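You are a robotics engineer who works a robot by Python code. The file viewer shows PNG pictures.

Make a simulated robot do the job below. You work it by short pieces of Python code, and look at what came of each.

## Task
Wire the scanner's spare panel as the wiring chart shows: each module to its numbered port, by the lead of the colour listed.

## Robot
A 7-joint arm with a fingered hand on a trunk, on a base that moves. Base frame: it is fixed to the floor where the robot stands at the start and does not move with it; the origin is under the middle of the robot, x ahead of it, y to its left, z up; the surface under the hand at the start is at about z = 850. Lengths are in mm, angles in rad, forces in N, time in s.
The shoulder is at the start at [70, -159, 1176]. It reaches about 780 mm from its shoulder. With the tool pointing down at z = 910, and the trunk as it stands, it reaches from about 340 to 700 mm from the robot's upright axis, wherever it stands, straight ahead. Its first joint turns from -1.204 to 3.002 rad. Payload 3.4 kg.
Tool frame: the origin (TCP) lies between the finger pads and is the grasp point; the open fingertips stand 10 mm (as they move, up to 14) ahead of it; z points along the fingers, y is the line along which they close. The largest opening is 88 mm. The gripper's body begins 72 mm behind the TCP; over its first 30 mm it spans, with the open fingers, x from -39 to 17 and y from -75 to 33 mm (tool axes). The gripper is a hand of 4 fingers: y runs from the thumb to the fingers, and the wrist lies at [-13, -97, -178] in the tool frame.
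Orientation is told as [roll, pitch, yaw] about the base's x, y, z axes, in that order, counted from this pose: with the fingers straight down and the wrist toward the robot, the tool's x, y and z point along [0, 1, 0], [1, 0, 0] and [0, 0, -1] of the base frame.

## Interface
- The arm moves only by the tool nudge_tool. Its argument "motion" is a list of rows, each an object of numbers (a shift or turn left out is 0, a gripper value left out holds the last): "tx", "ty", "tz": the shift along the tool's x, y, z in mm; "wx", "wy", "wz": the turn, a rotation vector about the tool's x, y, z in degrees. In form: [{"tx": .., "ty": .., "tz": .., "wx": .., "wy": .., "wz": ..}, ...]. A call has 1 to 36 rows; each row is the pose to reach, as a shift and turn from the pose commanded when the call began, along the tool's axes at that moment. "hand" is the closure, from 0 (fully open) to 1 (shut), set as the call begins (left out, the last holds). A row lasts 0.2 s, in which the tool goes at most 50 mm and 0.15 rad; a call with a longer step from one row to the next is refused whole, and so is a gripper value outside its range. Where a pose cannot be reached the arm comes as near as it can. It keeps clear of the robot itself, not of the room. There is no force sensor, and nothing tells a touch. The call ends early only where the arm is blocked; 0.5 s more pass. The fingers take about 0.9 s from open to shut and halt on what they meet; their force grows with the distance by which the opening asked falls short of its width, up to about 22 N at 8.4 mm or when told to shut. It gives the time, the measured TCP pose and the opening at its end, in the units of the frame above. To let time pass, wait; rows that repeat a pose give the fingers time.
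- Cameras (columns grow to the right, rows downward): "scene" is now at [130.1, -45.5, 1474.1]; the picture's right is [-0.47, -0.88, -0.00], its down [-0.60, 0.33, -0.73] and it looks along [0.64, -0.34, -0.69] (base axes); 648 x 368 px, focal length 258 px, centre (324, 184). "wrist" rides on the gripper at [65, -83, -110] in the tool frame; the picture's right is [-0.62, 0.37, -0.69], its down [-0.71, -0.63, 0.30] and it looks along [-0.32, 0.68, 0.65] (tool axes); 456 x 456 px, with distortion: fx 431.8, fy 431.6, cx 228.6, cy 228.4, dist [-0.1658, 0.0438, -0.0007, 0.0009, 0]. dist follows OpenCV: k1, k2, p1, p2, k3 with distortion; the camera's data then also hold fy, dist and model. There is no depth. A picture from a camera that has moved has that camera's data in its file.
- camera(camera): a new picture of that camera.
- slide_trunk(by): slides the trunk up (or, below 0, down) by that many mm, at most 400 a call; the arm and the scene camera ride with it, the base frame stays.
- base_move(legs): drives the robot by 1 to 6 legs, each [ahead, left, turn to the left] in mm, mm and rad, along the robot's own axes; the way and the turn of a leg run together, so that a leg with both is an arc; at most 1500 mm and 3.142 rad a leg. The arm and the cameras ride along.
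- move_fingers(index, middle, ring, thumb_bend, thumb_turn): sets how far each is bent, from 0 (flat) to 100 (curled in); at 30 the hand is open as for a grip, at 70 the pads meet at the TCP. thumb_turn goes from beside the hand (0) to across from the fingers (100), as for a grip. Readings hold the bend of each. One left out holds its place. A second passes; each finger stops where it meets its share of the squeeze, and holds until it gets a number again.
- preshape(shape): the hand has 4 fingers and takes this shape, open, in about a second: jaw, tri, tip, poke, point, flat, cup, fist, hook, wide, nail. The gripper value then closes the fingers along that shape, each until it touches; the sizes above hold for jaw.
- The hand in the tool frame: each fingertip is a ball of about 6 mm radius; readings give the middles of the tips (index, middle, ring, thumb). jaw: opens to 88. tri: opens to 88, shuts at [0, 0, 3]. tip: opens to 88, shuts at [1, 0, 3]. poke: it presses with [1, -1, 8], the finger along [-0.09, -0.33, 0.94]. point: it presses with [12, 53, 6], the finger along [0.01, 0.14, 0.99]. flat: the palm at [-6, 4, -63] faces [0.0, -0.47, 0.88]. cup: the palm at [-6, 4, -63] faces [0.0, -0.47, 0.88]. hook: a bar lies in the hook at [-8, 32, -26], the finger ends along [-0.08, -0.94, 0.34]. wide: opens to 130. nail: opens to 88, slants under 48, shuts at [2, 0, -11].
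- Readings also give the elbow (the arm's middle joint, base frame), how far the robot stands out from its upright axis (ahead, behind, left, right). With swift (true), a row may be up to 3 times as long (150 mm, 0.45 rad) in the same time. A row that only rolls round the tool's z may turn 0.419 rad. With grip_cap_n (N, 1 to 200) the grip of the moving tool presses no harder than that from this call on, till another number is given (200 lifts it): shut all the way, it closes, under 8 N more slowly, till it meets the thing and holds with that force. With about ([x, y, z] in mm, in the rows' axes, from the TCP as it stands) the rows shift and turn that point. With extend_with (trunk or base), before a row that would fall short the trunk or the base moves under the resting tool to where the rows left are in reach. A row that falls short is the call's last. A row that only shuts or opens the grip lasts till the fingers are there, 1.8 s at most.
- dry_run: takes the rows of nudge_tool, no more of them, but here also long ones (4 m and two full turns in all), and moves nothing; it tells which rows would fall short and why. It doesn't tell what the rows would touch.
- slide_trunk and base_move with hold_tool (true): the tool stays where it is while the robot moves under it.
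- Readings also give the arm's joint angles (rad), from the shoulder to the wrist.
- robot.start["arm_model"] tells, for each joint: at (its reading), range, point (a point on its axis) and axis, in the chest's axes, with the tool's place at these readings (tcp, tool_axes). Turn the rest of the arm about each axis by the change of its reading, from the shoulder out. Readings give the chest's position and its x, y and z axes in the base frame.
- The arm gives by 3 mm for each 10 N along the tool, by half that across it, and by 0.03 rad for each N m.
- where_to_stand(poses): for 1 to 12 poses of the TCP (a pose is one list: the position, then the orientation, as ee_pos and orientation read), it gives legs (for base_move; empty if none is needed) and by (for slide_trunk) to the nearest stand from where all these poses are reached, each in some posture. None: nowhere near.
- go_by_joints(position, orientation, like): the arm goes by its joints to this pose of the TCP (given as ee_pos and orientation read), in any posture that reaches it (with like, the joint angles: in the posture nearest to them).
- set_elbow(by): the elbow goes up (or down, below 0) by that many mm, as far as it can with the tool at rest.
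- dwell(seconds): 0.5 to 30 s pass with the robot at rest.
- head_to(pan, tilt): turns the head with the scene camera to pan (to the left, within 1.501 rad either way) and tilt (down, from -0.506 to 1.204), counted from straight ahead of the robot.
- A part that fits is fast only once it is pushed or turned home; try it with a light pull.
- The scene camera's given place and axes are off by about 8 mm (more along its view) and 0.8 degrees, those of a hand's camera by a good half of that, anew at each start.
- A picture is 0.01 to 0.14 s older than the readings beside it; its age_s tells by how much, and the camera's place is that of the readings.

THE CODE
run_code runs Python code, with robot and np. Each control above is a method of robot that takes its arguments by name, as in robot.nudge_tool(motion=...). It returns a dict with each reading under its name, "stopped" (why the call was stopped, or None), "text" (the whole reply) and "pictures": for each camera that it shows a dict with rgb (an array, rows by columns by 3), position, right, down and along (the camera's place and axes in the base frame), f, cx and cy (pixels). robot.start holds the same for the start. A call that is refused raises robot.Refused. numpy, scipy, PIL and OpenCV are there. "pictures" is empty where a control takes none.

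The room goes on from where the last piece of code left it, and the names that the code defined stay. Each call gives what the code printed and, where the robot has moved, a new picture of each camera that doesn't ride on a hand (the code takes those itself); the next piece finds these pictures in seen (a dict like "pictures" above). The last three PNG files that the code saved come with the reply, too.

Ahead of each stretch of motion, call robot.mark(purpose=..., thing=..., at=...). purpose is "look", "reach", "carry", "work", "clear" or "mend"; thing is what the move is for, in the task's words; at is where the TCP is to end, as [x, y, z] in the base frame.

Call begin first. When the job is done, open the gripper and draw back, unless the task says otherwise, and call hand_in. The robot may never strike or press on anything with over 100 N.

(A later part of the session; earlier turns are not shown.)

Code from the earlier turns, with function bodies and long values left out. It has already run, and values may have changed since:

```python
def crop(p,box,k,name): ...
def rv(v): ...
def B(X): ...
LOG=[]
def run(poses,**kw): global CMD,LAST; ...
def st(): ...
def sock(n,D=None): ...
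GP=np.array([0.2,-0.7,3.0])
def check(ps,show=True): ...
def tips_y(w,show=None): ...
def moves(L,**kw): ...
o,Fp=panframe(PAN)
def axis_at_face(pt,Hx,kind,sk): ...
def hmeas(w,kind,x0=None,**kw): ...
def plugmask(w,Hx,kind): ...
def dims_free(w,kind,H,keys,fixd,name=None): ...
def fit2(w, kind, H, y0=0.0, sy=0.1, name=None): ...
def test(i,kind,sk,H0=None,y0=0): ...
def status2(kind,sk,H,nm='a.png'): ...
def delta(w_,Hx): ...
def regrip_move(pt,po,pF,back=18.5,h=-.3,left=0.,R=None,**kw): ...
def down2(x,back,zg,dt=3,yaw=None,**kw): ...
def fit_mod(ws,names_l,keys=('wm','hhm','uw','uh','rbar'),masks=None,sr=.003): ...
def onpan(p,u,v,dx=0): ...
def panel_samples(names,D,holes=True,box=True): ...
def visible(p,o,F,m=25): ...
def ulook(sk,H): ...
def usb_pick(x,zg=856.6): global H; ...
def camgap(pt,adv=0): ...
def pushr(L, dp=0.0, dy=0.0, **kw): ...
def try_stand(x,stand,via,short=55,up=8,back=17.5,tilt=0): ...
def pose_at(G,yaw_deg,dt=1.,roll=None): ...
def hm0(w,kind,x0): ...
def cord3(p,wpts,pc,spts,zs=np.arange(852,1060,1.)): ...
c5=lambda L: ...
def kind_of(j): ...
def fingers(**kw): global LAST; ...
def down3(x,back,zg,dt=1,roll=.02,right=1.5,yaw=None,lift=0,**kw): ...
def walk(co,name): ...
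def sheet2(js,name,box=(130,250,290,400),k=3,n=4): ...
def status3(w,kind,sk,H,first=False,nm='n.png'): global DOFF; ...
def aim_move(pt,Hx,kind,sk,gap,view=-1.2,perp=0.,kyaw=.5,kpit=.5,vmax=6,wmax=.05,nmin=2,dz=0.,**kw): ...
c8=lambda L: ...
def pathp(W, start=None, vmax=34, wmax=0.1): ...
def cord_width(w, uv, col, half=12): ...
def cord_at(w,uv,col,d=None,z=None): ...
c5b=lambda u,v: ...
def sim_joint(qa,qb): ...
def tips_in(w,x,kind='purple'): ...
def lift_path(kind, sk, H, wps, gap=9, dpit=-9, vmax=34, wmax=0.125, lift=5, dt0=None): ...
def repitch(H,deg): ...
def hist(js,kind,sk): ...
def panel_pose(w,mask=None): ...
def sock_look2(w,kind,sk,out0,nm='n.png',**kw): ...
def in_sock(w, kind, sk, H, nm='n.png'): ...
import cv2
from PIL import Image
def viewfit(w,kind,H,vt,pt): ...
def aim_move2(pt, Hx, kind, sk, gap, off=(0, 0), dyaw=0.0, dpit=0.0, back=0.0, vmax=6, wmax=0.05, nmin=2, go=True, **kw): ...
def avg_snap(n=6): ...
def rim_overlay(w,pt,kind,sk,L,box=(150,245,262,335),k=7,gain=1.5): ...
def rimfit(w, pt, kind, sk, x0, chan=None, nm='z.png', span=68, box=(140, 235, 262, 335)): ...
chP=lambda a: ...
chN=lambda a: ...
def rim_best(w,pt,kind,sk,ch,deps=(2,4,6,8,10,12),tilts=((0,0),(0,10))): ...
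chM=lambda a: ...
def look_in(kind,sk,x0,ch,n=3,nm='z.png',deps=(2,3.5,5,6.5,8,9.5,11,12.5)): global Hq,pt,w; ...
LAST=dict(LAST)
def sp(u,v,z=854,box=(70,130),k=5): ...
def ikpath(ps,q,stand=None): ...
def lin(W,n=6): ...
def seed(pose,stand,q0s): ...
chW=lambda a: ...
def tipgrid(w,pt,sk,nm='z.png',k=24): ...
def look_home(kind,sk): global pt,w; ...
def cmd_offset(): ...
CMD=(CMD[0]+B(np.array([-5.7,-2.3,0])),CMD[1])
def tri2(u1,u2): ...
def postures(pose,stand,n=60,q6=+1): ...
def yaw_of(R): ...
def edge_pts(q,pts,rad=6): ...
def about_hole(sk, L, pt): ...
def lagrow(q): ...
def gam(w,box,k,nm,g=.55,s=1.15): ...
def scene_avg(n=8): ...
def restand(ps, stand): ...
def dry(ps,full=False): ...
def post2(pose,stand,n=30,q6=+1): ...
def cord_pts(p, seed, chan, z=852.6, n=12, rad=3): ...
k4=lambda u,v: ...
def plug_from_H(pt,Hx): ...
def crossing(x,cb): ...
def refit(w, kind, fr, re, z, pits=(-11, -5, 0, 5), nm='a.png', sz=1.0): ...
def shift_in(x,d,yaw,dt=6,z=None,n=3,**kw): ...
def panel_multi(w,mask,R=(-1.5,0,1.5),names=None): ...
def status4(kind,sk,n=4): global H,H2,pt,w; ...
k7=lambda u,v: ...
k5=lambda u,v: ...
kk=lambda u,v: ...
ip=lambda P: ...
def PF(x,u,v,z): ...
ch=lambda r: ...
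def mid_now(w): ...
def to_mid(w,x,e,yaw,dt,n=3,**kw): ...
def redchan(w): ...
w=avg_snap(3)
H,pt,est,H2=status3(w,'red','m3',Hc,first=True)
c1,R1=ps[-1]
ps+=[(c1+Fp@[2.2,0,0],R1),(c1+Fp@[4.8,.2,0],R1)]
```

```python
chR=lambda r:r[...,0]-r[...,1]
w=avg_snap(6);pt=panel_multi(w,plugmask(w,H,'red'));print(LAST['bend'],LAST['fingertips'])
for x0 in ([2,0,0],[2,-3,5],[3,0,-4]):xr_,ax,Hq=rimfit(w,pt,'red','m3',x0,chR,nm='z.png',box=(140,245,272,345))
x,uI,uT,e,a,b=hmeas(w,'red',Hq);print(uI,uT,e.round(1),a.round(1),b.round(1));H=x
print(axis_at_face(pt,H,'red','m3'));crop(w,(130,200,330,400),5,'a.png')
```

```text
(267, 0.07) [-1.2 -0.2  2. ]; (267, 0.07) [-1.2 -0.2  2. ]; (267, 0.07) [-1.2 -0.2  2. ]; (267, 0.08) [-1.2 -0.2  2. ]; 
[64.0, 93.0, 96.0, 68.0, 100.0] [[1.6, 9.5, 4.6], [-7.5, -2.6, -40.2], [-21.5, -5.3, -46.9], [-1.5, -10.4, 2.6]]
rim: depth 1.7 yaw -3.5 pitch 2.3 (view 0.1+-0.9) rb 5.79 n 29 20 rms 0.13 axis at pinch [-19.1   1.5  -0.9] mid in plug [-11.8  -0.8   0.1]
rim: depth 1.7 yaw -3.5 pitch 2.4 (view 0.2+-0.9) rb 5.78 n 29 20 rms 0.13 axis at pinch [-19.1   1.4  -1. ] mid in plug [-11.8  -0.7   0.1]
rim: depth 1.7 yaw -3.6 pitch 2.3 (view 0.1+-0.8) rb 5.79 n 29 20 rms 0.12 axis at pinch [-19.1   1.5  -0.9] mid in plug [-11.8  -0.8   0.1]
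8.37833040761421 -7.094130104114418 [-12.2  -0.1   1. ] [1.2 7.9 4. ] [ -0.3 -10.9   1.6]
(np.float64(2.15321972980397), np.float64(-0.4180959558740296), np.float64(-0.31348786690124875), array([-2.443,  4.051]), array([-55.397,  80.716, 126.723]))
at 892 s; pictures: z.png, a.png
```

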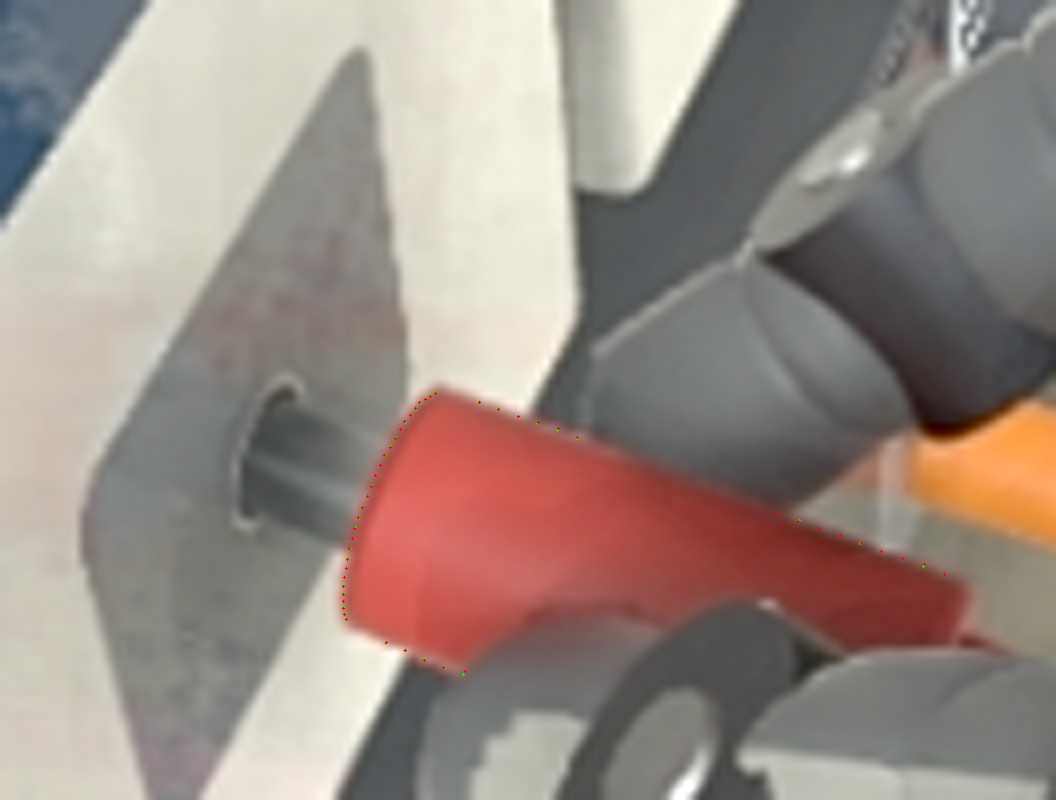

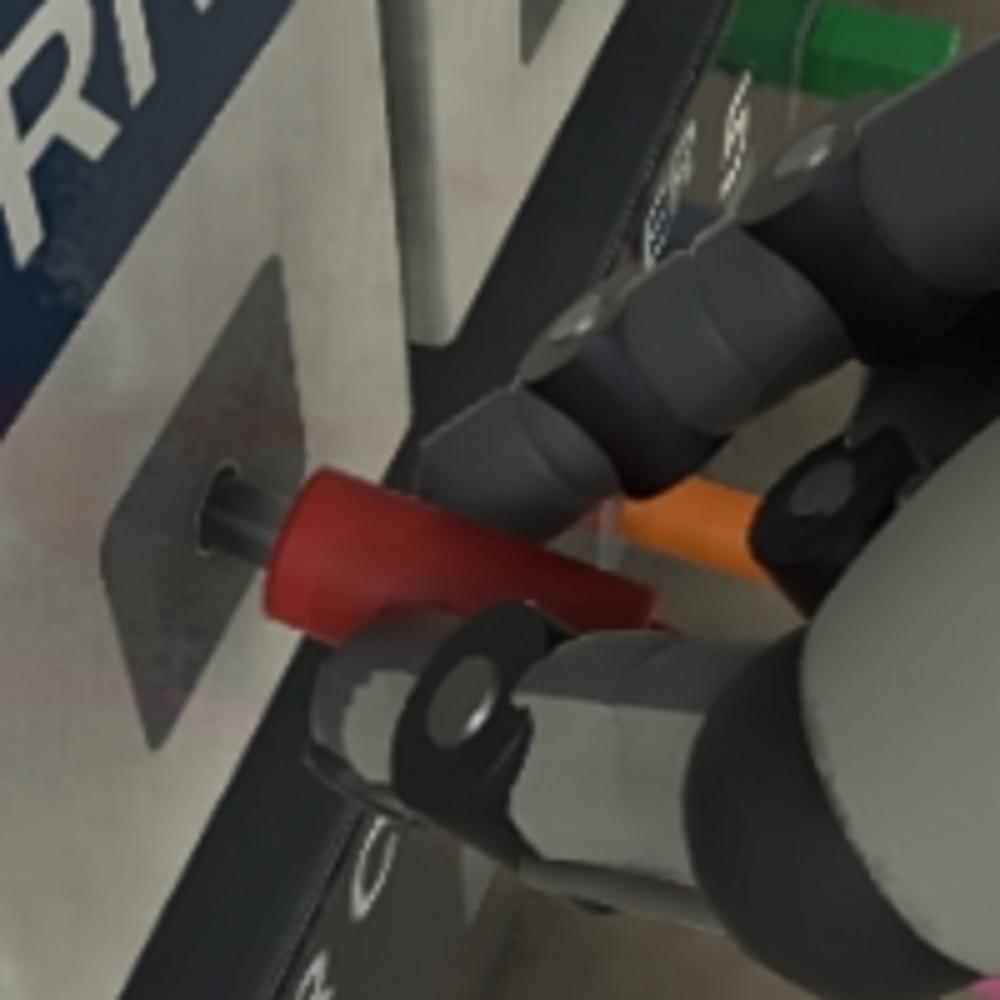

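```python
last=None
for q in LOG:
    if 'cmd' not in q or 'r' not in q:continue
    r=q['r']
    if r['t']==last:continue
    last=r['t']
    if r['t']>866 or 804<r['t']<821 or 845<r['t']<857 or (r['finger_gap']<5.6 and r['t']>40):
        try:a,b=tips_y(q)
        except Exception: a=b=np.zeros(3)
        print(r['t'],'z',round(q['cmd'][0][2]),'gap',r['finger_gap'],r['bend'][:4],r['fingertips'][0],r['fingertips'][3],r['fingertips'][1],'span %.1f'%(a[1]-b[1]))
```

```text
2.6, -47.4] span 18.0
98.7 z 904 gap 5.5 [66.0, 100.0, 100.0, 66.0] [1.3, 9.0, 3.5] [-0.8, -9.1, 1.9] [-7.2, -2.7, -49.1] span 18.5
99.8 z 904 gap 4.8 [66.0, 100.0, 100.0, 67.0] [1.0, 8.4, 3.2] [-0.8, -9.1, 1.9] [-7.2, -2.7, -49.1] span 18.2
100.7 z 904 gap 4.8 [66.0, 100.0, 100.0, 67.0] [1.0, 10.2, 5.0] [-0.8, -9.1, 1.9] [-7.2, -2.7, -49.1] span 18.4
101.5 z 904 gap 5.4 [66.0, 100.0, 100.0, 67.0] [1.0, 10.2, 5.0] [-0.1, -7.9, 1.9] [-7.2, -2.7, -49.1] span 18.3
102.4 z 906 gap 4.4 [65.0, 100.0, 100.0, 67.0] [1.6, 10.0, 3.2] [-0.1, -7.9, 1.9] [-7.2, -2.7, -49.1] span 17.6
103.5 z 903 gap 4.8 [66.0, 100.0, 100.0, 67.0] [0.0, 9.1, 4.2] [0.0, -7.7, 1.7] [-7.2, -2.7, -49.1] span 17.9
104.2 z 903 gap 5.0 [66.0, 100.0, 100.0, 67.0] [0.0, 9.1, 4.2] [0.0, -7.7, 1.7] [-7.2, -2.7, -49.1] span 17.9
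105.4 z 903 gap 5.0 [66.0, 100.0, 100.0, 66.0] [0.0, 9.1, 4.2] [1.0, -8.9, 2.0] [-7.2, -2.7, -49.1] span 17.6
143.9 z 905 gap 5.5 [66.0, 100.0, 100.0, 67.0] [1.5, 9.0, 4.2] [1.3, -8.7, 2.4] [-6.5, -1.3, -49.1] span 18.6
145.0 z 907 gap 5.5 [66.0, 100.0, 100.0, 67.0] [1.5, 9.0, 4.2] [1.3, -8.7, 2.4] [-6.5, -1.3, -49.1] span 18.6
146.4 z 907 gap 4.1 [72.0, 100.0, 100.0, 69.0] [1.6, 0.9, 1.2] [-3.6, -1.6, 0.2] [-6.5, -1.3, -49.1] span 9.6
157.0 z 856 gap 4.7 [66.0, 100.0, 100.0, 67.0] [0.9, 7.8, 3.4] [1.7, -10.1, 1.8] [-6.2, -1.8, -49.9] span 17.7
165.6 z 904 gap 0.0 [70.0, 95.0, 96.0, 70.0] [0.8, 1.8, 2.7] [-0.1, -5.3, 1.5] [-7.5, -3.3, -41.4] span 7.4
171.4 z 859 gap 1.3 [68.0, 97.0, 98.0, 68.0] [1.2, 4.8, 4.1] [-0.6, -10.3, 3.3] [-7.3, -3.1, -43.8] span 14.1
173.2 z 866 gap 0.0 [71.0, 98.0, 100.0, 70.0] [1.4, -0.2, 2.0] [-0.7, -6.4, 3.1] [-7.1, -2.8, -45.8] span 3.6
195.6 z 899 gap 5.3 [67.0, 99.0, 100.0, 67.0] [0.8, 9.3, 3.5] [0.0, -8.6, 2.0] [-6.6, -2.8, -46.9] span 18.8
196.6 z 900 gap 5.2 [66.0, 100.0, 100.0, 67.0] [0.8, 9.3, 3.5] [-2.0, -7.5, 2.3] [-6.8, -2.2, -48.3] span 18.7
197.3 z 902 gap 5.1 [66.0, 100.0, 100.0, 67.0] [0.8, 9.3, 3.5] [-1.7, -7.9, 1.9] [-6.8, -2.2, -48.3] span 18.4
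198.0 z 901 gap 5.0 [66.0, 100.0, 100.0, 67.0] [0.8, 9.3, 3.5] [-1.7, -7.9, 1.9] [-6.8, -2.2, -48.3] span 18.2
198.8 z 901 gap 5.1 [66.0, 100.0, 100.0, 67.0] [0.8, 9.3, 3.5] [0.9, -9.4, 2.3] [-6.8, -2.2, -48.3] span 18.0
199.2 z 901 gap 5.0 [67.0, 100.0, 100.0, 67.0] [0.8, 9.3, 3.5] [0.9, -9.4, 2.3] [-6.8, -2.2, -48.3] span 18.0
301.6 z 897 gap 0.1 [70.0, 100.0, 100.0, 70.0] [2.8, 3.8, 3.1] [-1.4, -3.6, 1.6] [-6.6, -2.4, -49.1] span 4.7
307.3 z 858 gap 3.9 [67.0, 100.0, 100.0, 66.0] [0.8, 6.2, 4.1] [0.1, -12.1, 2.2] [-7.5, -3.4, -47.6] span 18.7
312.3 z 904 gap 3.7 [66.0, 99.0, 100.0, 66.0] [0.6, 7.6, 4.6] [-0.1, -12.4, 2.6] [-7.9, -2.5, -46.9] span 19.1
313.6 z 904 gap 4.7 [66.0, 99.0, 100.0, 65.0] [0.8, 7.2, 4.3] [0.7, -12.3, 2.4] [-7.9, -2.5, -46.9] span 19.1
314.6 z 904 gap 2.7 [67.0, 99.0, 100.0, 67.0] [0.8, 7.2, 4.3] [-0.8, -12.1, 3.6] [-7.9, -2.5, -46.9] span 18.0
316.8 z 904 gap 0.0 [71.0, 97.0, 99.0, 70.0] [1.7, -0.9, 2.1] [-5.0, -0.6, 1.7] [-7.2, -3.1, -44.6] span -0.7
330.4 z 866 gap 2.5 [66.0, 100.0, 100.0, 66.0] [1.3, 6.8, 3.1] [-0.1, -12.7, 3.4] [-7.1, -1.8, -49.3] span 18.3
420.3 z 904 gap 5.0 [67.0, 96.0, 98.0, 66.0] [1.0, 6.6, 3.8] [1.1, -11.7, 2.0] [-7.4, -3.0, -44.1] span 19.0
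421.5 z 906 gap 3.0 [65.0, 93.0, 95.0, 68.0] [1.6, 8.9, 3.2] [0.3, -9.6, 3.5] [-6.5, -3.4, -39.9] span 18.0
432.2 z 861 gap 5.0 [66.0, 96.0, 98.0, 67.0] [1.5, 9.4, 3.6] [0.4, -11.1, 2.4] [-6.7, -3.1, -43.4] span 20.6
596.7 z 872 gap 0.2 [65.0, 97.0, 98.0, 32.0] [0.5, 5.8, 4.3] [-0.2, -5.9, 3.6] [-7.6, -3.1, -45.0] span 6.5
599.8 z 1055 gap 0.2 [65.0, 100.0, 100.0, 32.0] [0.5, 5.8, 4.3] [0.2, -4.4, 4.0] [-7.3, -1.8, -48.7] span 5.9
602.8 z 1007 gap 0.2 [65.0, 100.0, 100.0, 32.0] [0.5, 5.8, 4.3] [0.2, -4.4, 4.0] [-7.3, -1.8, -48.7] span 5.8
605.4 z 1007 gap 0.2 [66.0, 100.0, 100.0, 32.0] [1.6, 5.1, 3.6] [0.5, -6.0, 4.1] [-7.3, -1.8, -48.7] span 6.5
609.2 z 873 gap 0.2 [66.0, 100.0, 100.0, 32.0] [1.6, 5.1, 3.6] [0.5, -6.0, 4.1] [-7.3, -1.8, -48.7] span 6.4
645.4 z 1028 gap 4.9 [68.0, 99.0, 100.0, 68.0] [0.7, 7.7, 3.5] [-1.1, -8.4, 2.6] [-7.8, -2.9, -47.1] span 17.4
656.2 z 1034 gap 3.3 [67.0, 93.0, 95.0, 69.0] [1.3, 8.5, 3.7] [0.0, -9.5, 4.3] [-7.1, -2.6, -38.2] span 17.3
661.6 z 1029 gap 5.4 [68.0, 99.0, 100.0, 67.0] [1.9, 8.3, 2.5] [0.6, -9.2, 1.3] [-7.1, -2.2, -47.5] span 18.0
666.4 z 1027 gap 3.3 [66.0, 96.0, 98.0, 68.0] [0.8, 9.0, 3.8] [0.0, -8.0, 2.4] [-6.4, -2.9, -44.7] span 17.8
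667.9 z 1035 gap 2.6 [66.0, 95.0, 97.0, 69.0] [0.8, 9.0, 3.8] [-0.7, -9.8, 3.3] [-6.8, -3.2, -43.0] span 18.3
669.1 z 1034 gap 4.0 [66.0, 96.0, 98.0, 68.0] [0.8, 9.0, 3.8] [-0.7, -9.8, 3.3] [-6.8, -3.2, -43.0] span 18.3
805.3 z 861 gap 7.3 [67.0, 99.0, 100.0, 66.0] [0.4, 7.7, 2.6] [-1.3, -10.6, 2.0] [-7.0, -3.7, -47.1] span 20.9
811.3 z 1034 gap 8.4 [66.0, 100.0, 100.0, 66.0] [0.6, 9.4, 2.6] [-0.2, -9.0, 2.6] [-6.8, -1.8, -50.7] span 20.0
812.9 z 1032 gap 8.4 [66.0, 100.0, 100.0, 66.0] [0.6, 9.4, 2.6] [-0.2, -9.0, 2.6] [-6.8, -1.8, -50.7] span 20.0
814.6 z 1032 gap 9.0 [66.0, 100.0, 100.0, 66.0] [0.6, 9.4, 2.6] [-0.2, -9.0, 2.6] [-6.8, -1.8, -50.7] span 20.1
816.1 z 1030 gap 9.5 [66.0, 100.0, 100.0, 65.0] [0.6, 9.4, 2.6] [0.1, -10.1, 1.7] [-6.8, -1.8, -50.7] span 20.9
817.5 z 1030 gap 7.4 [65.0, 100.0, 100.0, 67.0] [-1.0, 9.4, 4.5] [-1.9, -9.6, 1.8] [-6.8, -1.8, -50.7] span 20.3
818.7 z 1029 gap 7.1 [65.0, 100.0, 100.0, 67.0] [-1.0, 9.4, 4.5] [0.7, -8.7, 2.2] [-6.8, -1.8, -50.7] span 18.5
819.4 z 1031 gap 7.1 [64.0, 100.0, 100.0, 67.0] [-0.6, 10.9, 3.4] [0.7, -8.7, 2.2] [-6.8, -1.8, -50.7] span 19.9
820.2 z 1032 gap 7.0 [65.0, 100.0, 100.0, 67.0] [0.1, 9.5, 4.3] [2.3, -9.3, 1.7] [-6.8, -1.8, -50.7] span 19.0
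845.4 z 860 gap 14.9 [64.0, 96.0, 98.0, 64.0] [1.4, 11.9, 3.4] [-0.2, -11.6, 2.0] [-6.2, -2.7, -44.4] span 25.9
846.5 z 860 gap 11.6 [67.0, 97.0, 98.0, 66.0] [0.9, 9.8, 2.7] [0.2, -8.9, 1.2] [-6.2, -2.7, -44.4] span 20.9
851.1 z 1033 gap 10.2 [67.0, 100.0, 100.0, 67.0] [0.9, 9.8, 2.7] [1.1, -9.2, 2.3] [-6.5, -1.9, -49.4] span 20.3
852.4 z 1032 gap 10.2 [67.0, 100.0, 100.0, 67.0] [0.9, 9.8, 2.7] [1.1, -9.2, 2.3] [-6.5, -1.9, -49.4] span 20.1
853.5 z 1032 gap 10.2 [67.0, 100.0, 100.0, 67.0] [0.9, 9.8, 2.7] [1.1, -9.2, 2.3] [-6.5, -1.9, -49.4] span 20.5
854.8 z 1032 gap 10.2 [66.0, 100.0, 100.0, 67.0] [0.9, 9.8, 2.7] [-1.5, -7.5, 1.0] [-6.5, -1.9, -49.4] span 20.7
856.1 z 1031 gap 9.6 [65.0, 100.0, 100.0, 67.0] [-0.2, 10.7, 2.9] [-2.8, -7.2, 1.6] [-6.5, -1.9, -49.4] span 20.3
866.7 z 858 gap 23.8 [60.0, 93.0, 95.0, 58.0] [0.0, 16.8, 3.9] [0.8, -18.6, 2.7] [-7.5, -2.7, -40.1] span 36.4
868.4 z 858 gap 9.0 [67.0, 98.0, 100.0, 67.0] [1.5, 10.2, 2.2] [-0.1, -9.0, 1.2] [-6.5, -2.1, -46.5] span 19.8
870.5 z 865 gap 9.1 [65.0, 100.0, 100.0, 67.0] [-0.2, 11.2, 2.7] [-0.1, -9.0, 1.2] [-7.4, -2.1, -49.0] span 21.5
871.8 z 863 gap 9.1 [65.0, 100.0, 100.0, 67.0] [-0.2, 11.2, 2.7] [-0.1, -9.0, 1.2] [-7.4, -2.1, -49.0] span 21.5
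873.6 z 862 gap 16.2 [62.0, 94.0, 95.0, 62.0] [-0.3, 14.5, 3.6] [-0.2, -14.5, 1.7] [-8.0, -3.0, -40.9] span 28.7
875.5 z 865 gap 16.2 [62.0, 93.0, 95.0, 62.0] [-0.4, 12.8, 3.1] [-0.2, -14.5, 1.7] [-6.9, -2.4, -40.1] span 28.9
876.4 z 866 gap 16.2 [62.0, 93.0, 95.0, 62.0] [-0.4, 12.8, 3.1] [-0.2, -14.5, 1.7] [-6.9, -2.4, -40.1] span 28.9
877.9 z 866 gap 9.7 [68.0, 98.0, 100.0, 65.0] [1.1, 7.8, 3.0] [0.0, -10.6, 2.2] [-7.1, -3.5, -46.3] span 20.5
879.7 z 862 gap 18.2 [62.0, 93.0, 95.0, 62.0] [-0.4, 14.0, 3.5] [0.0, -14.2, 2.1] [-7.3, -3.2, -39.6] span 30.1
881.8 z 862 gap 8.2 [69.0, 97.0, 98.0, 65.0] [1.4, 7.4, 2.7] [0.6, -11.1, 2.0] [-7.0, -2.8, -45.3] span 20.3
887.4 z 1035 gap 5.4 [65.0, 94.0, 96.0, 67.0] [1.6, 9.5, 4.6] [-0.6, -11.1, 2.9] [-7.8, -2.5, -40.8] span 21.2
889.2 z 1035 gap 6.2 [66.0, 94.0, 97.0, 66.0] [1.6, 9.5, 4.6] [-0.6, -11.5, 3.1] [-7.8, -2.5, -40.8] span 21.5
891.0 z 1035 gap 1.4 [64.0, 94.0, 96.0, 68.0] [1.6, 9.5, 4.6] [-1.5, -10.4, 2.6] [-7.8, -2.5, -40.8] span 19.0
892.0 z 1032 gap 2.5 [64.0, 93.0, 96.0, 68.0] [1.6, 9.5, 4.6] [-1.5, -10.4, 2.6] [-7.5, -2.6, -40.2] span 18.8
at 892 s; pictures: none, as the robot has not moved
```

```python
def at(t):return [q for q in LOG if 'r' in q and abs(q['r']['t']-t)<.06][-1]
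im=Image.new('RGB',(1500,1200))
for j,t in enumerate([811.3,881.8,887.4,889.2,891.0,892.0]):
    q=at(t);t_=np.array(gam(q,(180,160,430,410),2,None,g=.6,s=1.3).resize((500,500)));cv2.putText(t_,str(t),(10,30),0,1,(255,255,0),2);im.paste(Image.fromarray(t_),(500*(j%3),500*(j//3)))
im.crop((0,0,1500,1000)).save('a.png')
a_=at(811.3)['rgb'].astype(float).mean(2);b_=at(892.0)['rgb'].astype(float).mean(2)
c=np.stack([a_,b_,b_],-1);gam(dict(rgb=c),(170,160,430,410),5,'z.png',g=.55,s=1.4)
print(LAST['text'])
```

```text
t: 892.0
ee_pos: [809.3, -353.2, 1033.5]
orientation: [0.861, 0.033, -1.992]
finger_gap: 2.5
shape: tip
bend: [64.0, 93.0, 96.0, 68.0, 100.0]
fingertips: [[1.6, 9.5, 4.6], [-7.5, -2.6, -40.2], [-21.5, -5.3, -46.9], [-1.5, -10.4, 2.6]]
joint angles: [1.792, 0.614, 1.194, 1.496, 0.77, 1.484, -0.234]
elbow: [447.0, -301.4, 1207.1]
joints allow a turn about the tool's z of: [3.665, -2.269]
trunk travel left (down, up): [-783.0, 57.0]
robot x, y, heading: [273.9, 97.0, -0.403]
stands out: [679.0, 255.0, 257.0, 374.0]
chest position: [274.5, 93.5, 1161.8]
chest axes: [[0.9221, -0.387, -0.0004], [0.387, 0.9221, 0.0011], [-0.0001, -0.0012, 1.0]]
head pan, tilt: [-0.101, 0.799]
at 892 s; pictures: a.png, z.png
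```

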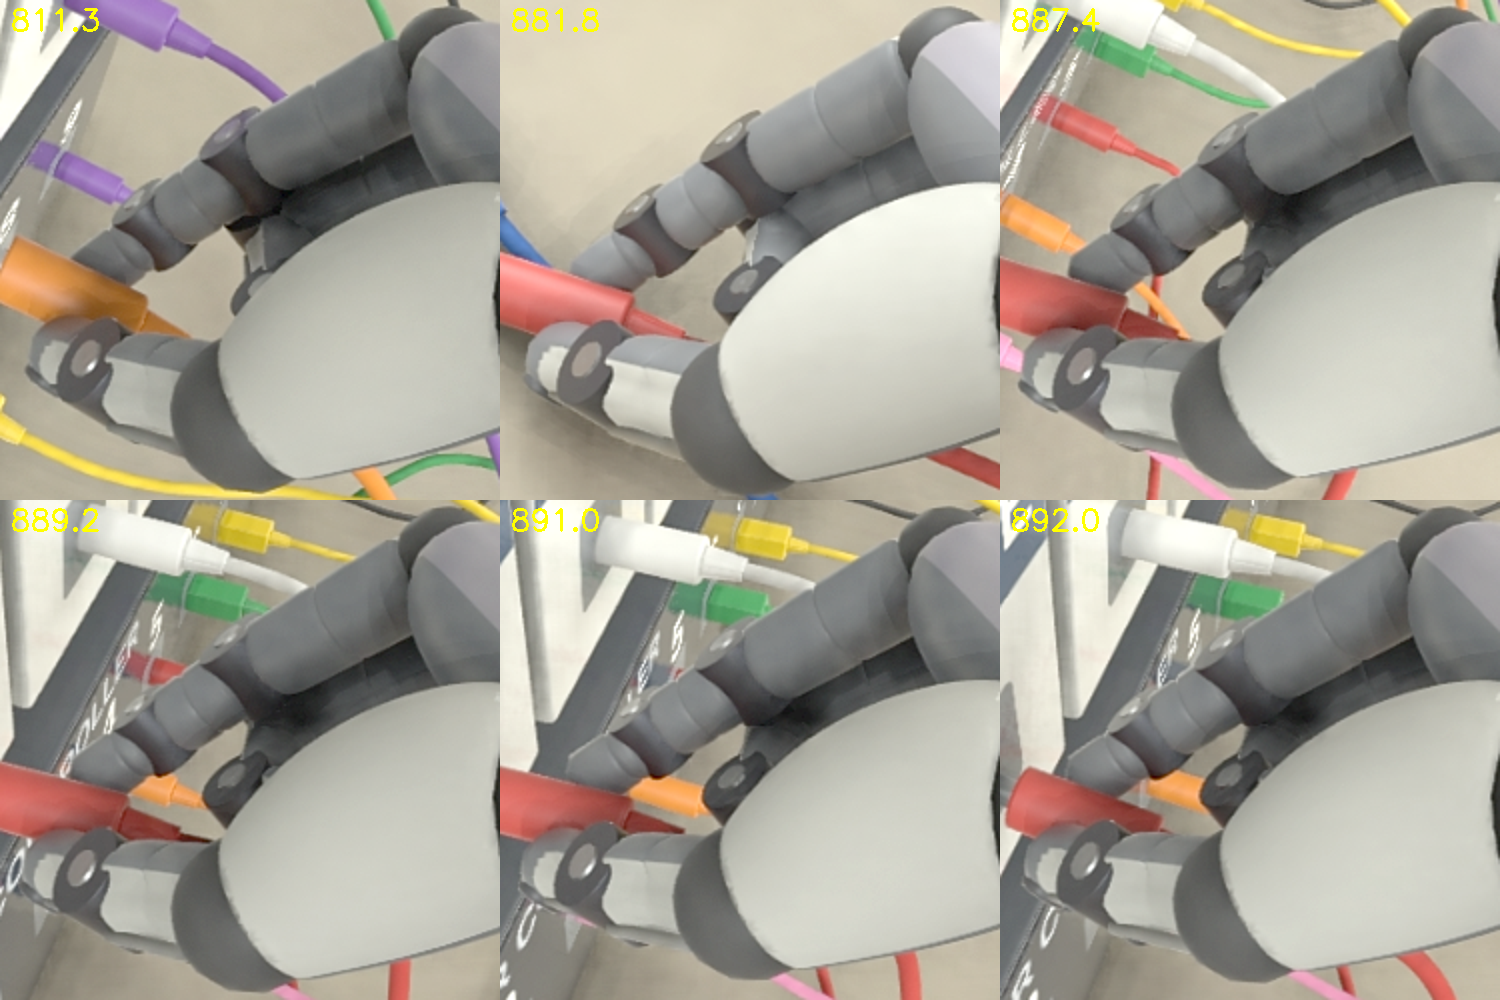

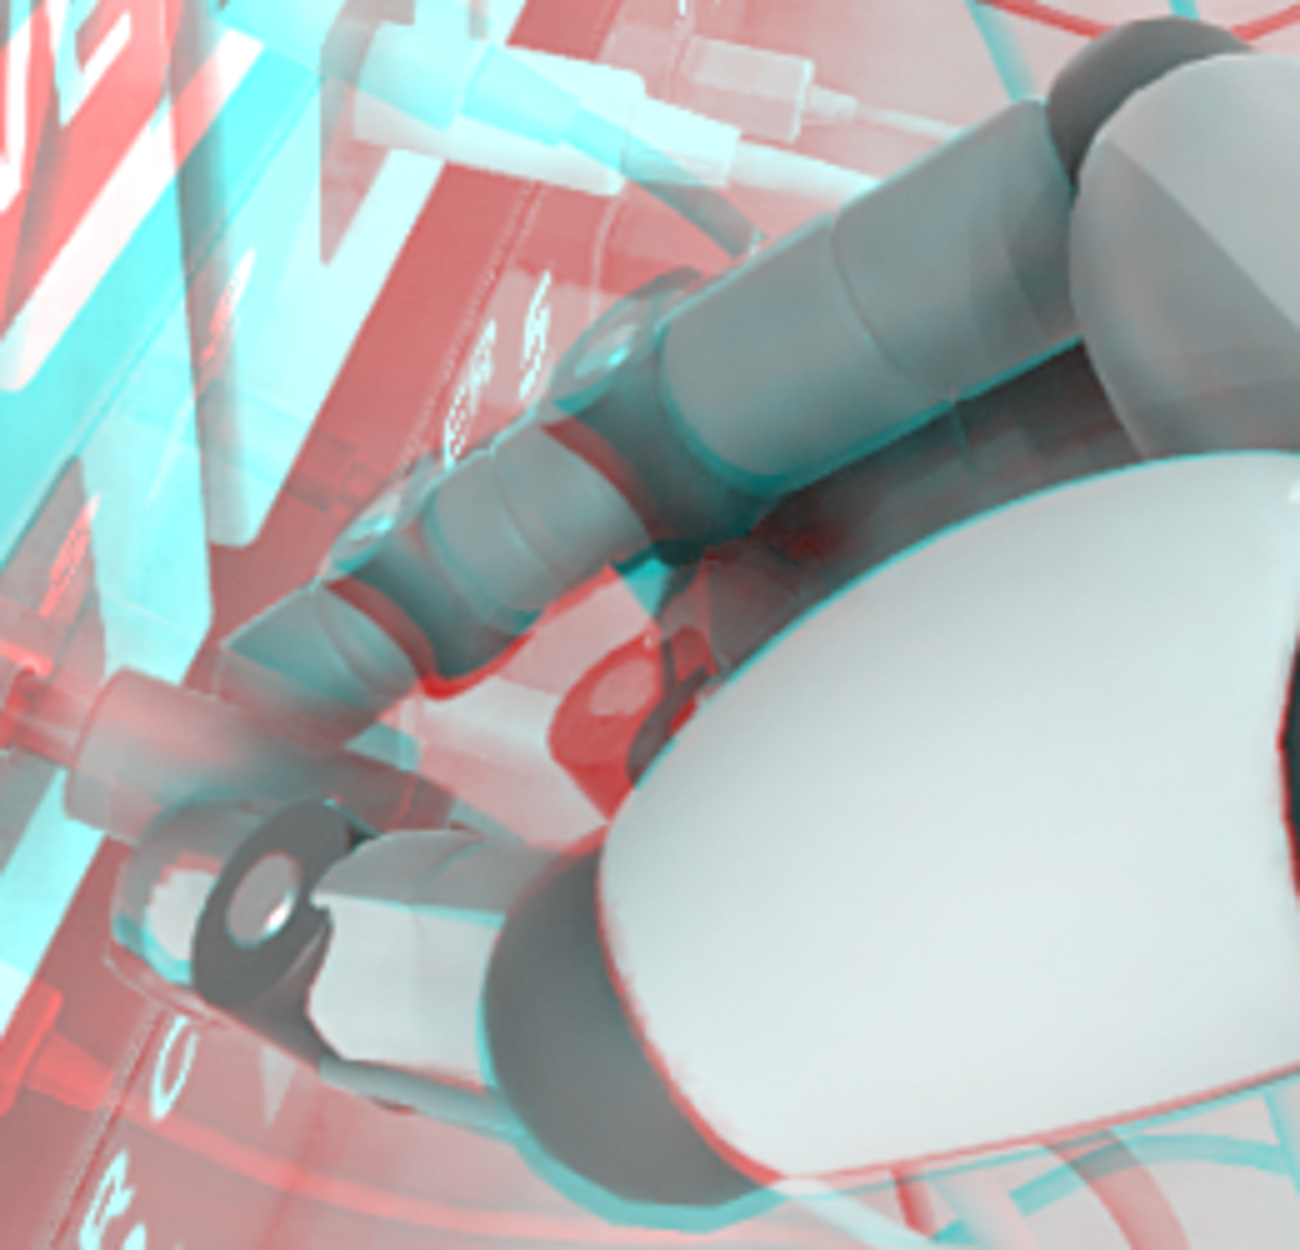

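```python
moves([(0,0,0),(0,0,0),(1.5,0,0),(4.5,.2,-.1),(8,.6,-.3),(11,1.1,-.6)],hand=1.0,grip_cap_n=18);st();print(LAST['bend'])
w=avg_snap(3);pt=panel_multi(w,plugmask(w,H,'red'));crop(w,(130,230,290,370),6,'a.png')
```

```text
t 894.0 cmd [ 896.2   -7.1 1031.3] ee-cmd [-8.4 -1.7  5.2] [-0.004  0.002 -0.01 ] gap 1.5 tips [1.3, 8.1, 3.8] [-3.2, -7.4, 1.6] q [ 1.78  0.59  1.19  1.44  0.78  1.47 -0.25]
[66.0, 100.0, 100.0, 69.0, 100.0]
(266, 0.07) [-7.6 -1.7  5.1]; (265, 0.07) [-7.6 -1.7  5.1]; (249, 0.09) [-7.2 -2.8  4.4]; (216, 0.26) [-6.8 -2.7  3.2];
at 894 s; pictures: scene, a.png
```

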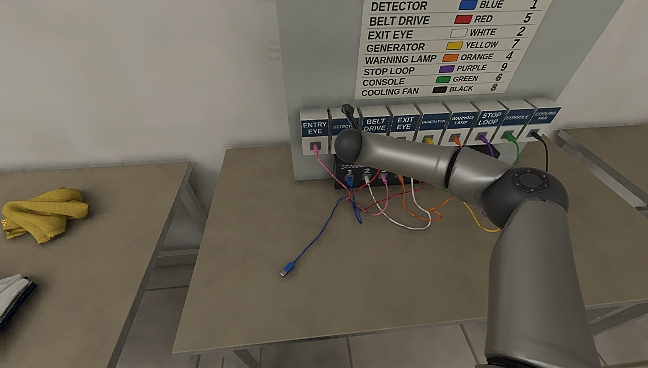

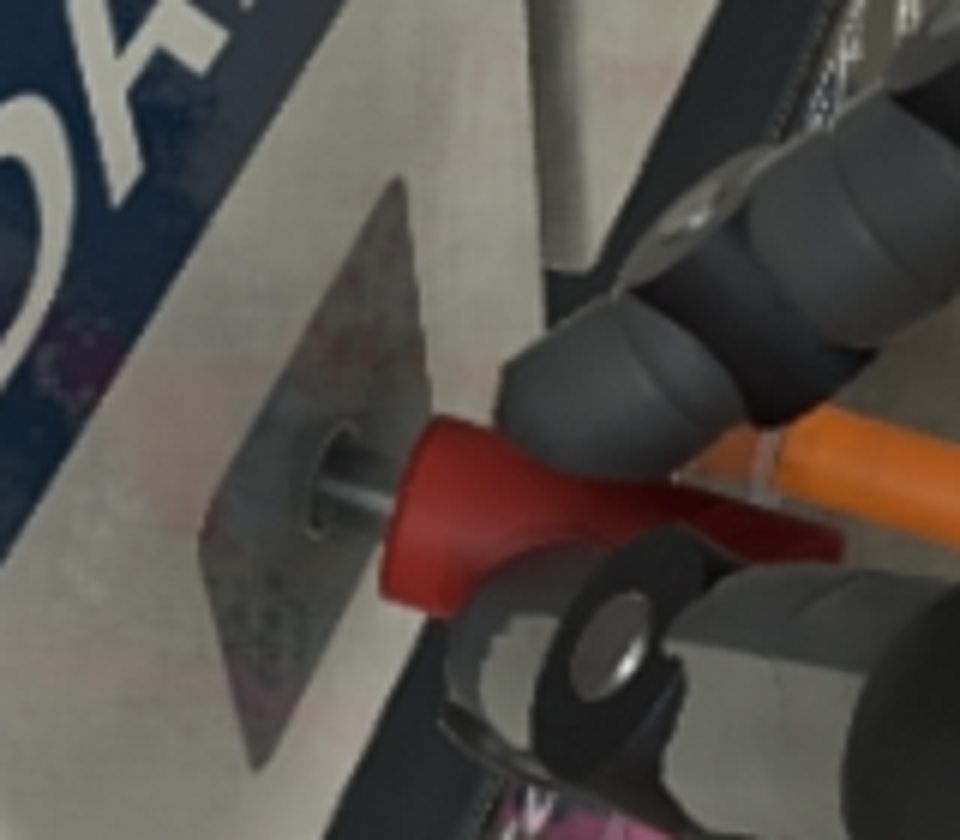

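```python
w=avg_snap(6);pt=panel_multi(w,plugmask(w,H,'red'))
for x0 in ([2,0,0],[3,3,-5],[4,0,4]):xr_,ax,Hq=rimfit(w,pt,'red','m3',x0,chR,nm='z.png',box=(150,255,282,355))
a,b=tips_y(w);print(a.round(1),b.round(1),'I',(Fp.T@(pt[0]+pt[1]@a-o)-sock('m3')).round(1),'T',(Fp.T@(pt[0]+pt[1]@b-o)-sock('m3')).round(1))
ft=np.array(LAST['fingertips']);print([(Fp.T@(pt[0]+pt[1]@v-o)-sock('m3')).round(1) for v in ft])
sp_=scene_avg(6);gam(sp_,(290,100,450,240),8,'s.png',g=.8,s=1.3);crop(w,(0,0,456,456),2,'a.png')
```

```text
(266, 0.07) [-7.5 -1.7  5.1]; (266, 0.07) [-7.6 -1.6  5.1]; (251, 0.13) [-7.1 -3.2  4.1]; (217, 0.28) [-7.9 -1.2  5.8]; 
rim: depth 3.3 yaw 2.1 pitch 4.1 (view 4.6+-0.8) rb 5.76 n 29 17 rms 0.13 axis at pinch [-15.6  -0.4  -1.2] mid in plug [-9.9 -0.3  2.5]
rim: depth 3.3 yaw 2.1 pitch 4.2 (view 4.7+-0.8) rb 5.77 n 29 16 rms 0.13 axis at pinch [-15.6  -0.4  -1.3] mid in plug [-9.9 -0.3  2.5]
rim: depth 3.3 yaw 2.1 pitch 4.1 (view 4.6+-0.8) rb 5.77 n 29 16 rms 0.13 axis at pinch [-15.6  -0.4  -1.2] mid in plug [-9.9 -0.3  2.5]
[1.1 7.5 3.9] [-2.3 -8.3  0.3] I [-13.6  -8.6   1.1] T [-18.1   7.3   1.4]
[array([-13.5,  -9.2,   1.3]), array([-58.8,   1.2,  29.2]), array([-72.7,   3.1,  22.4]), array([-17.7,   6.4,  -0.2])]
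at 894 s; pictures: z.png, s.png, a.png
```

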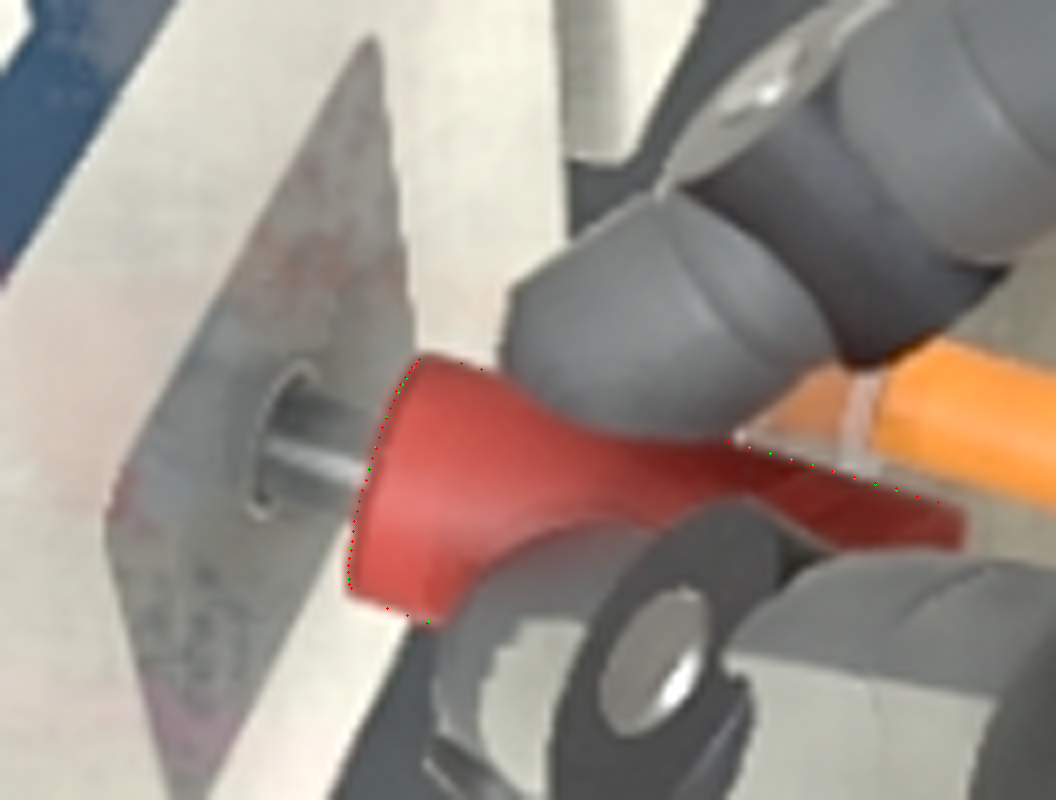

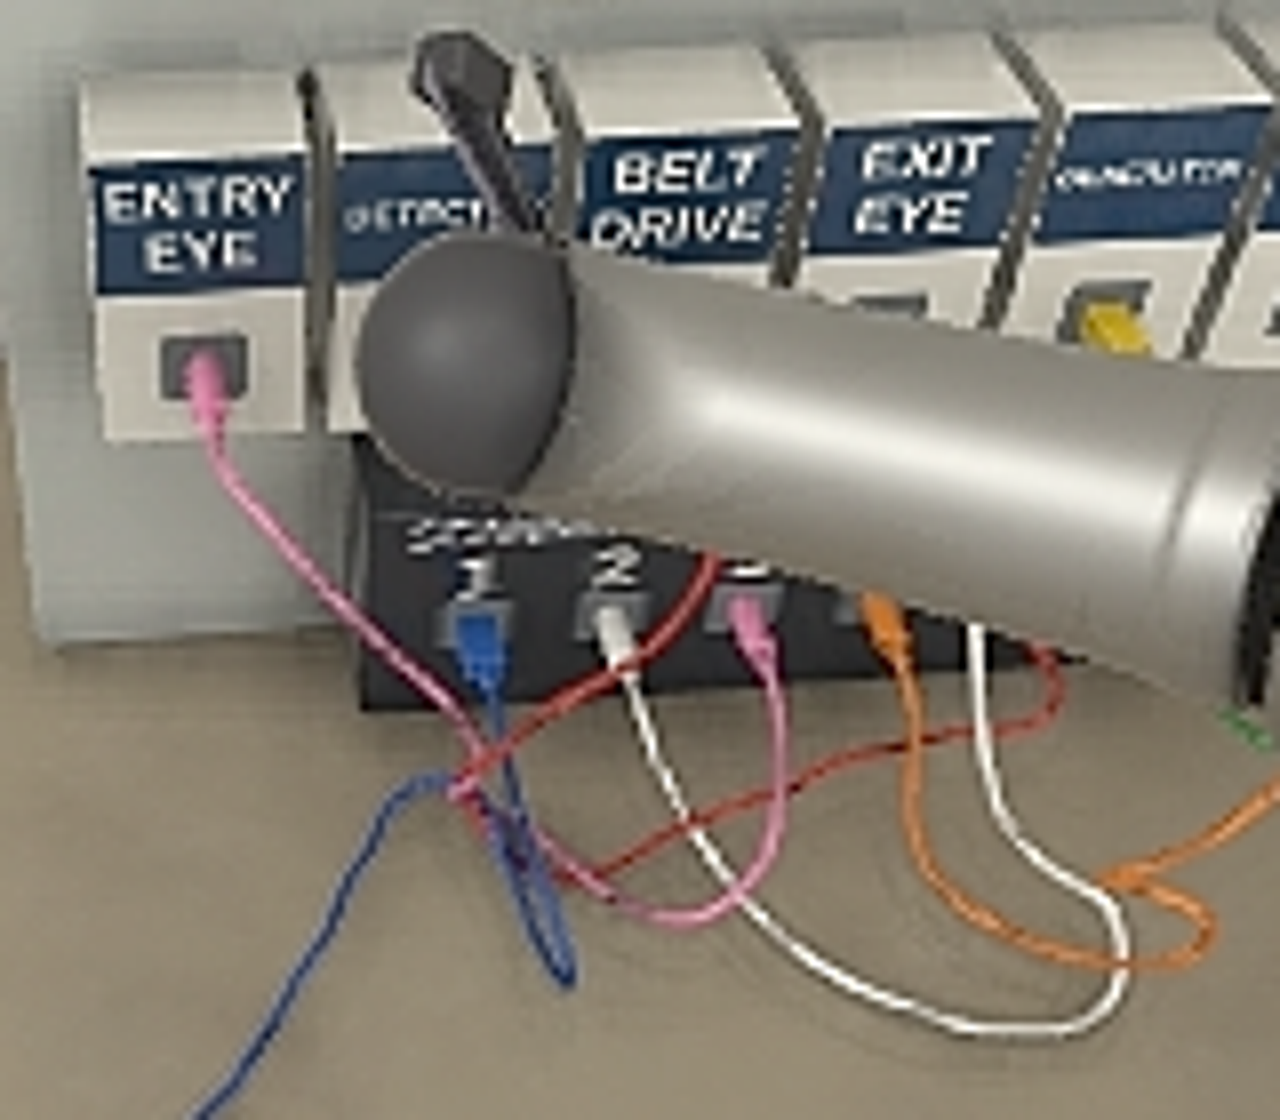

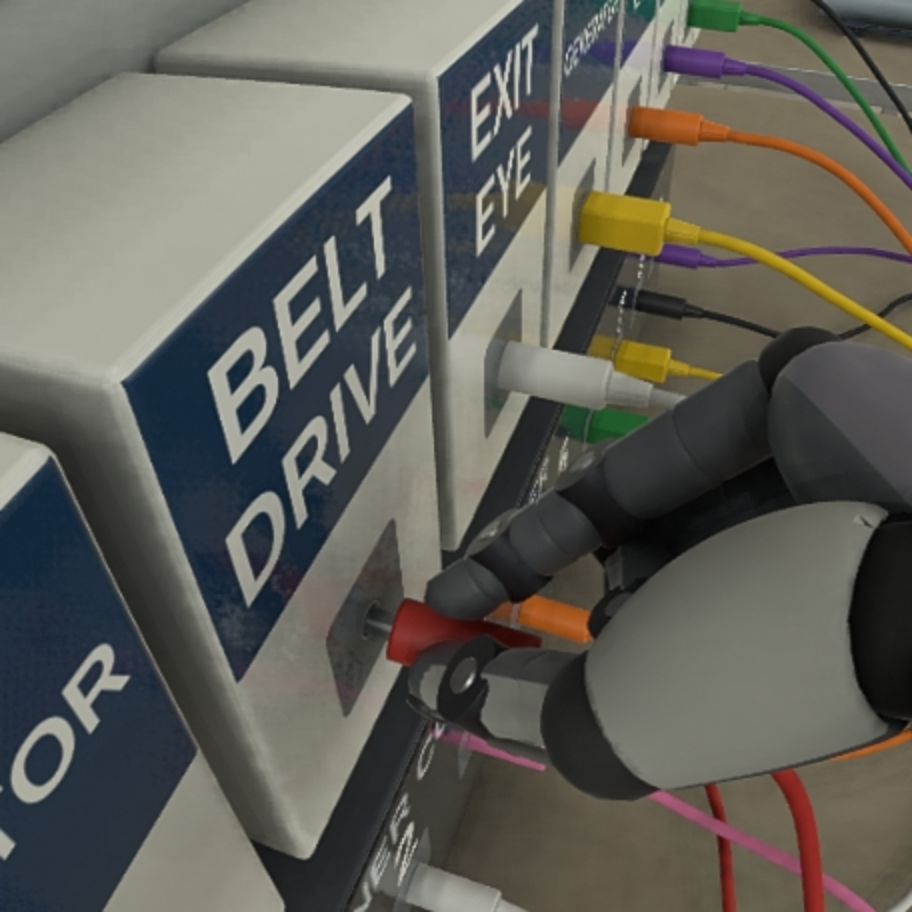

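```python
robot.mark(purpose='mend',thing='red lead plug in BELT DRIVE',at=(CMD[0]+Fp@[-11,-1.5,-2]).tolist())
moves([(-3,-1,-.3),(-7,-1.5,-1.2),(-10,-1.5,-2)],hand=0.84,grip_cap_n=200);st();print(LAST['bend'])
w=avg_snap(3);crop(w,(130,230,290,370),6,'a.png')
```

```text
t 895.2 cmd [ 886.2   -8.6 1029.3] ee-cmd [0.5 2.5 1.4] [-0.005  0.001 -0.002] gap 15.0 tips [-0.1, 14.2, 4.8] [-0.7, -13.5, 2.1] q [ 1.79  0.6   1.19  1.48  0.77  1.48 -0.23]
[62.0, 96.0, 96.0, 63.0, 100.0]
at 896 s; pictures: scene, a.png
```

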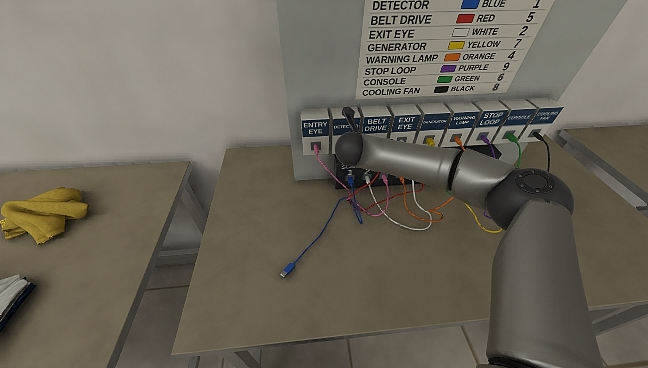

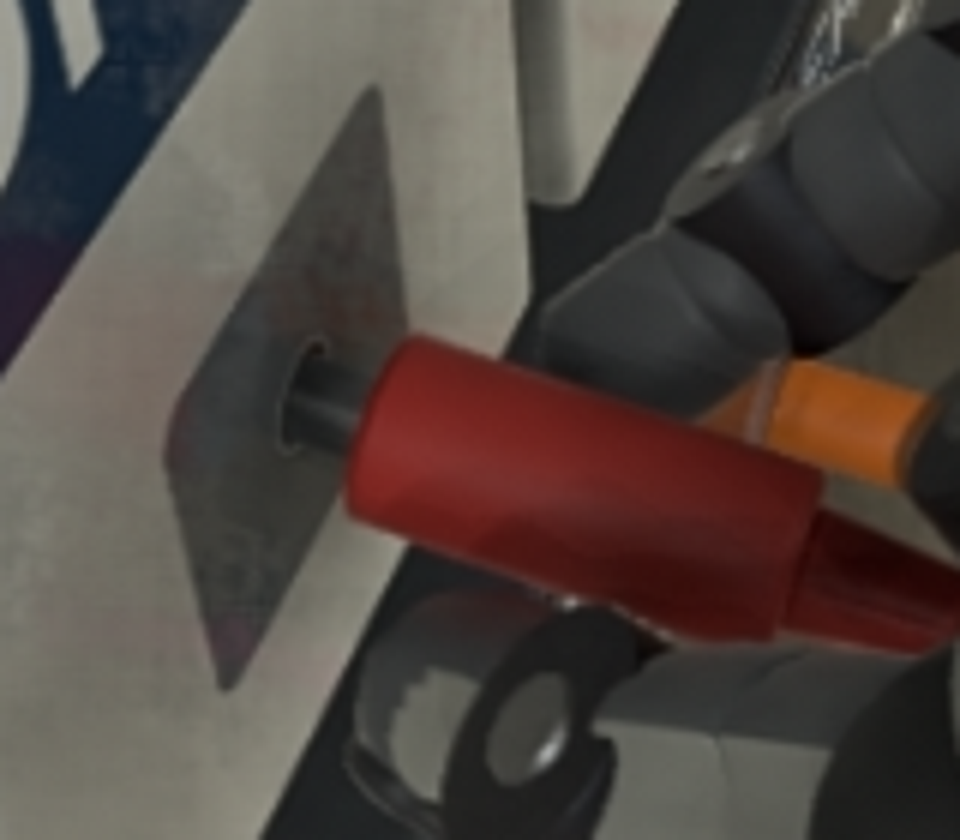

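```python
def sock_state(kind,sk,ch,x0,n=4,box=(150,255,290,355)):
    global w,pt,Hq,H
    w=avg_snap(n);pt=panel_multi(w,plugmask(w,Hq,kind))
    xr_,ax,Hq=rimfit(w,pt,kind,sk,x0,ch,nm='z.png',box=box)
    a,b=tips_y(w);P=lambda v:(Fp.T@(pt[0]+pt[1]@v-o)-sock(sk)).round(1)
    x,uI,uT,e,a,b=hmeas(w,kind,Hq);H=x
    print('I',P(a),'T',P(b),'mid',P((a+b)/2),'SUM %.2f span %.1f'%(uI+uT,a[1]-b[1]),'gap',LAST['finger_gap'],LAST['bend'],'lag',(Fp.T@(pt[0]-CMD[0])).round(1));return xr_
xs=sock_state('red','m3',chR,[3.3,0,2])
```

```text
(259, 0.07) [0.5 1.3 1.3]; (259, 0.07) [0.5 1.3 1.4]; (259, 0.07) [0.5 1.3 1.4]; (258, 0.07) [0.5 1.3 1.3]; 
rim: depth 3.1 yaw -2.4 pitch 2.7 (view 1.0+-0.8) rb 5.72 n 29 30 rms 0.34 axis at pinch [-17.2   0.8  -0.9] mid in plug [-11.2   0.3  -3.5]
I [-16.1 -13.1  -5. ] T [-17.9  15.3  -3.6] mid [-17.    1.1  -4.3] SUM -4.43 span 28.4 gap 15.0 [62.0, 96.0, 96.0, 63.0, 100.0] lag [0.5 1.3 1.3]
at 901 s; pictures: z.png
```

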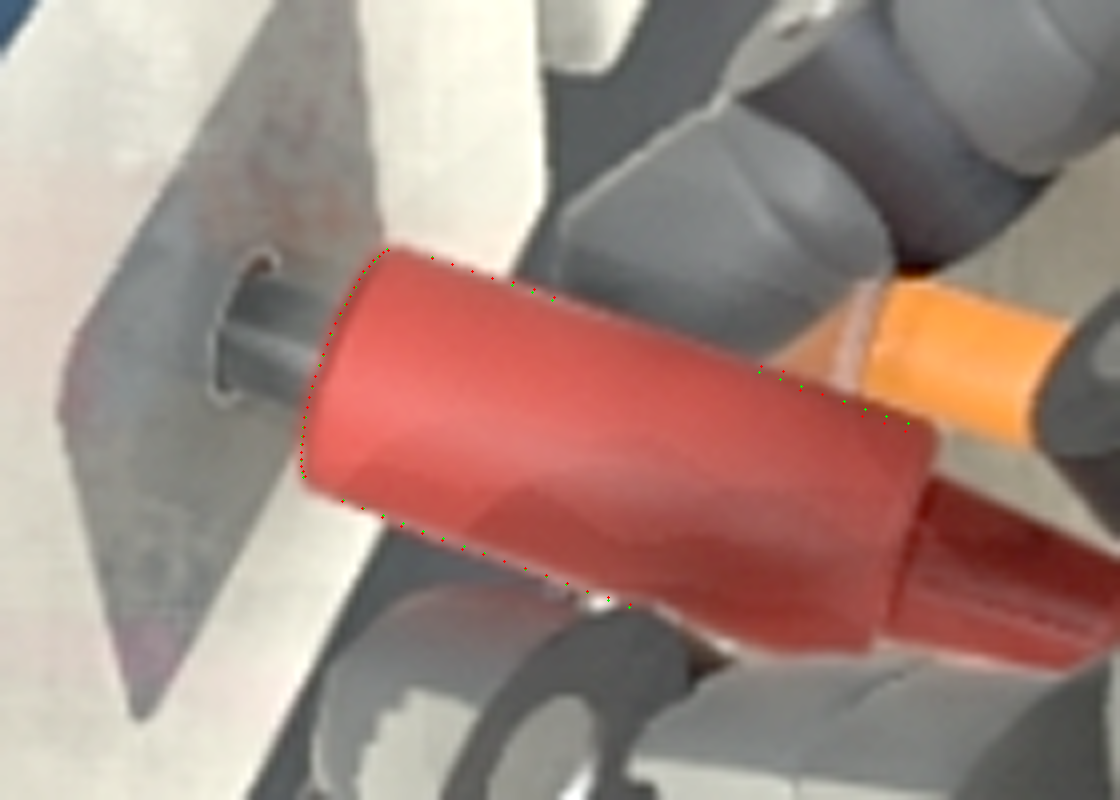

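```python
def about_gp(d,dp=0,dy=0,n=3,**kw):
    c0,R0_=CMD;g0=c0+R0_@GP;ps=[]
    for u in np.linspace(0,1,n+1)[1:]:
        R=Fp@rv(np.radians([0,-dp,dy])*u)@Fp.T@R0_;ps.append((g0+Fp@np.array(d,float)*u-R@GP,R))
    return run(ps,**kw)
about_gp((-5.8,-.2,2.3),dp=-12,dy=0,n=4);st()
xs=sock_state('red','m3',chR,xs[:3])
```

```text
t 903.1 cmd [ 880.8   -8.8 1032.1] ee-cmd [-1.9  1.4  1.8] [ 0.003 -0.    -0.003] gap 14.6 tips [0.3, 12.6, 3.7] [-0.8, -14.2, 2.1] q [ 1.81  0.56  1.22  1.36  0.97  1.52 -0.46]
(256, 0.08) [0.2 1.2 1.6]; (258, 0.09) [0.2 1.1 1.5]; (258, 0.09) [0.2 1.1 1.5]; (258, 0.09) [0.2 1.1 1.5]; 
rim: depth 3.1 yaw -1.6 pitch 2.7 (view 1.4+-0.7) rb 5.78 n 29 30 rms 0.13 axis at pinch [-23.1   0.8  -1.1] mid in plug [-17.2   0.   -0.5]
I [-22.4 -13.4  -2.7] T [-23.8  15.   -0.7] mid [-23.1   0.8  -1.7] SUM -0.68 span 28.4 gap 14.6 [63.0, 93.0, 95.0, 63.0, 100.0] lag [0.2 1.2 1.6]
at 903 s; pictures: scene, z.png
```

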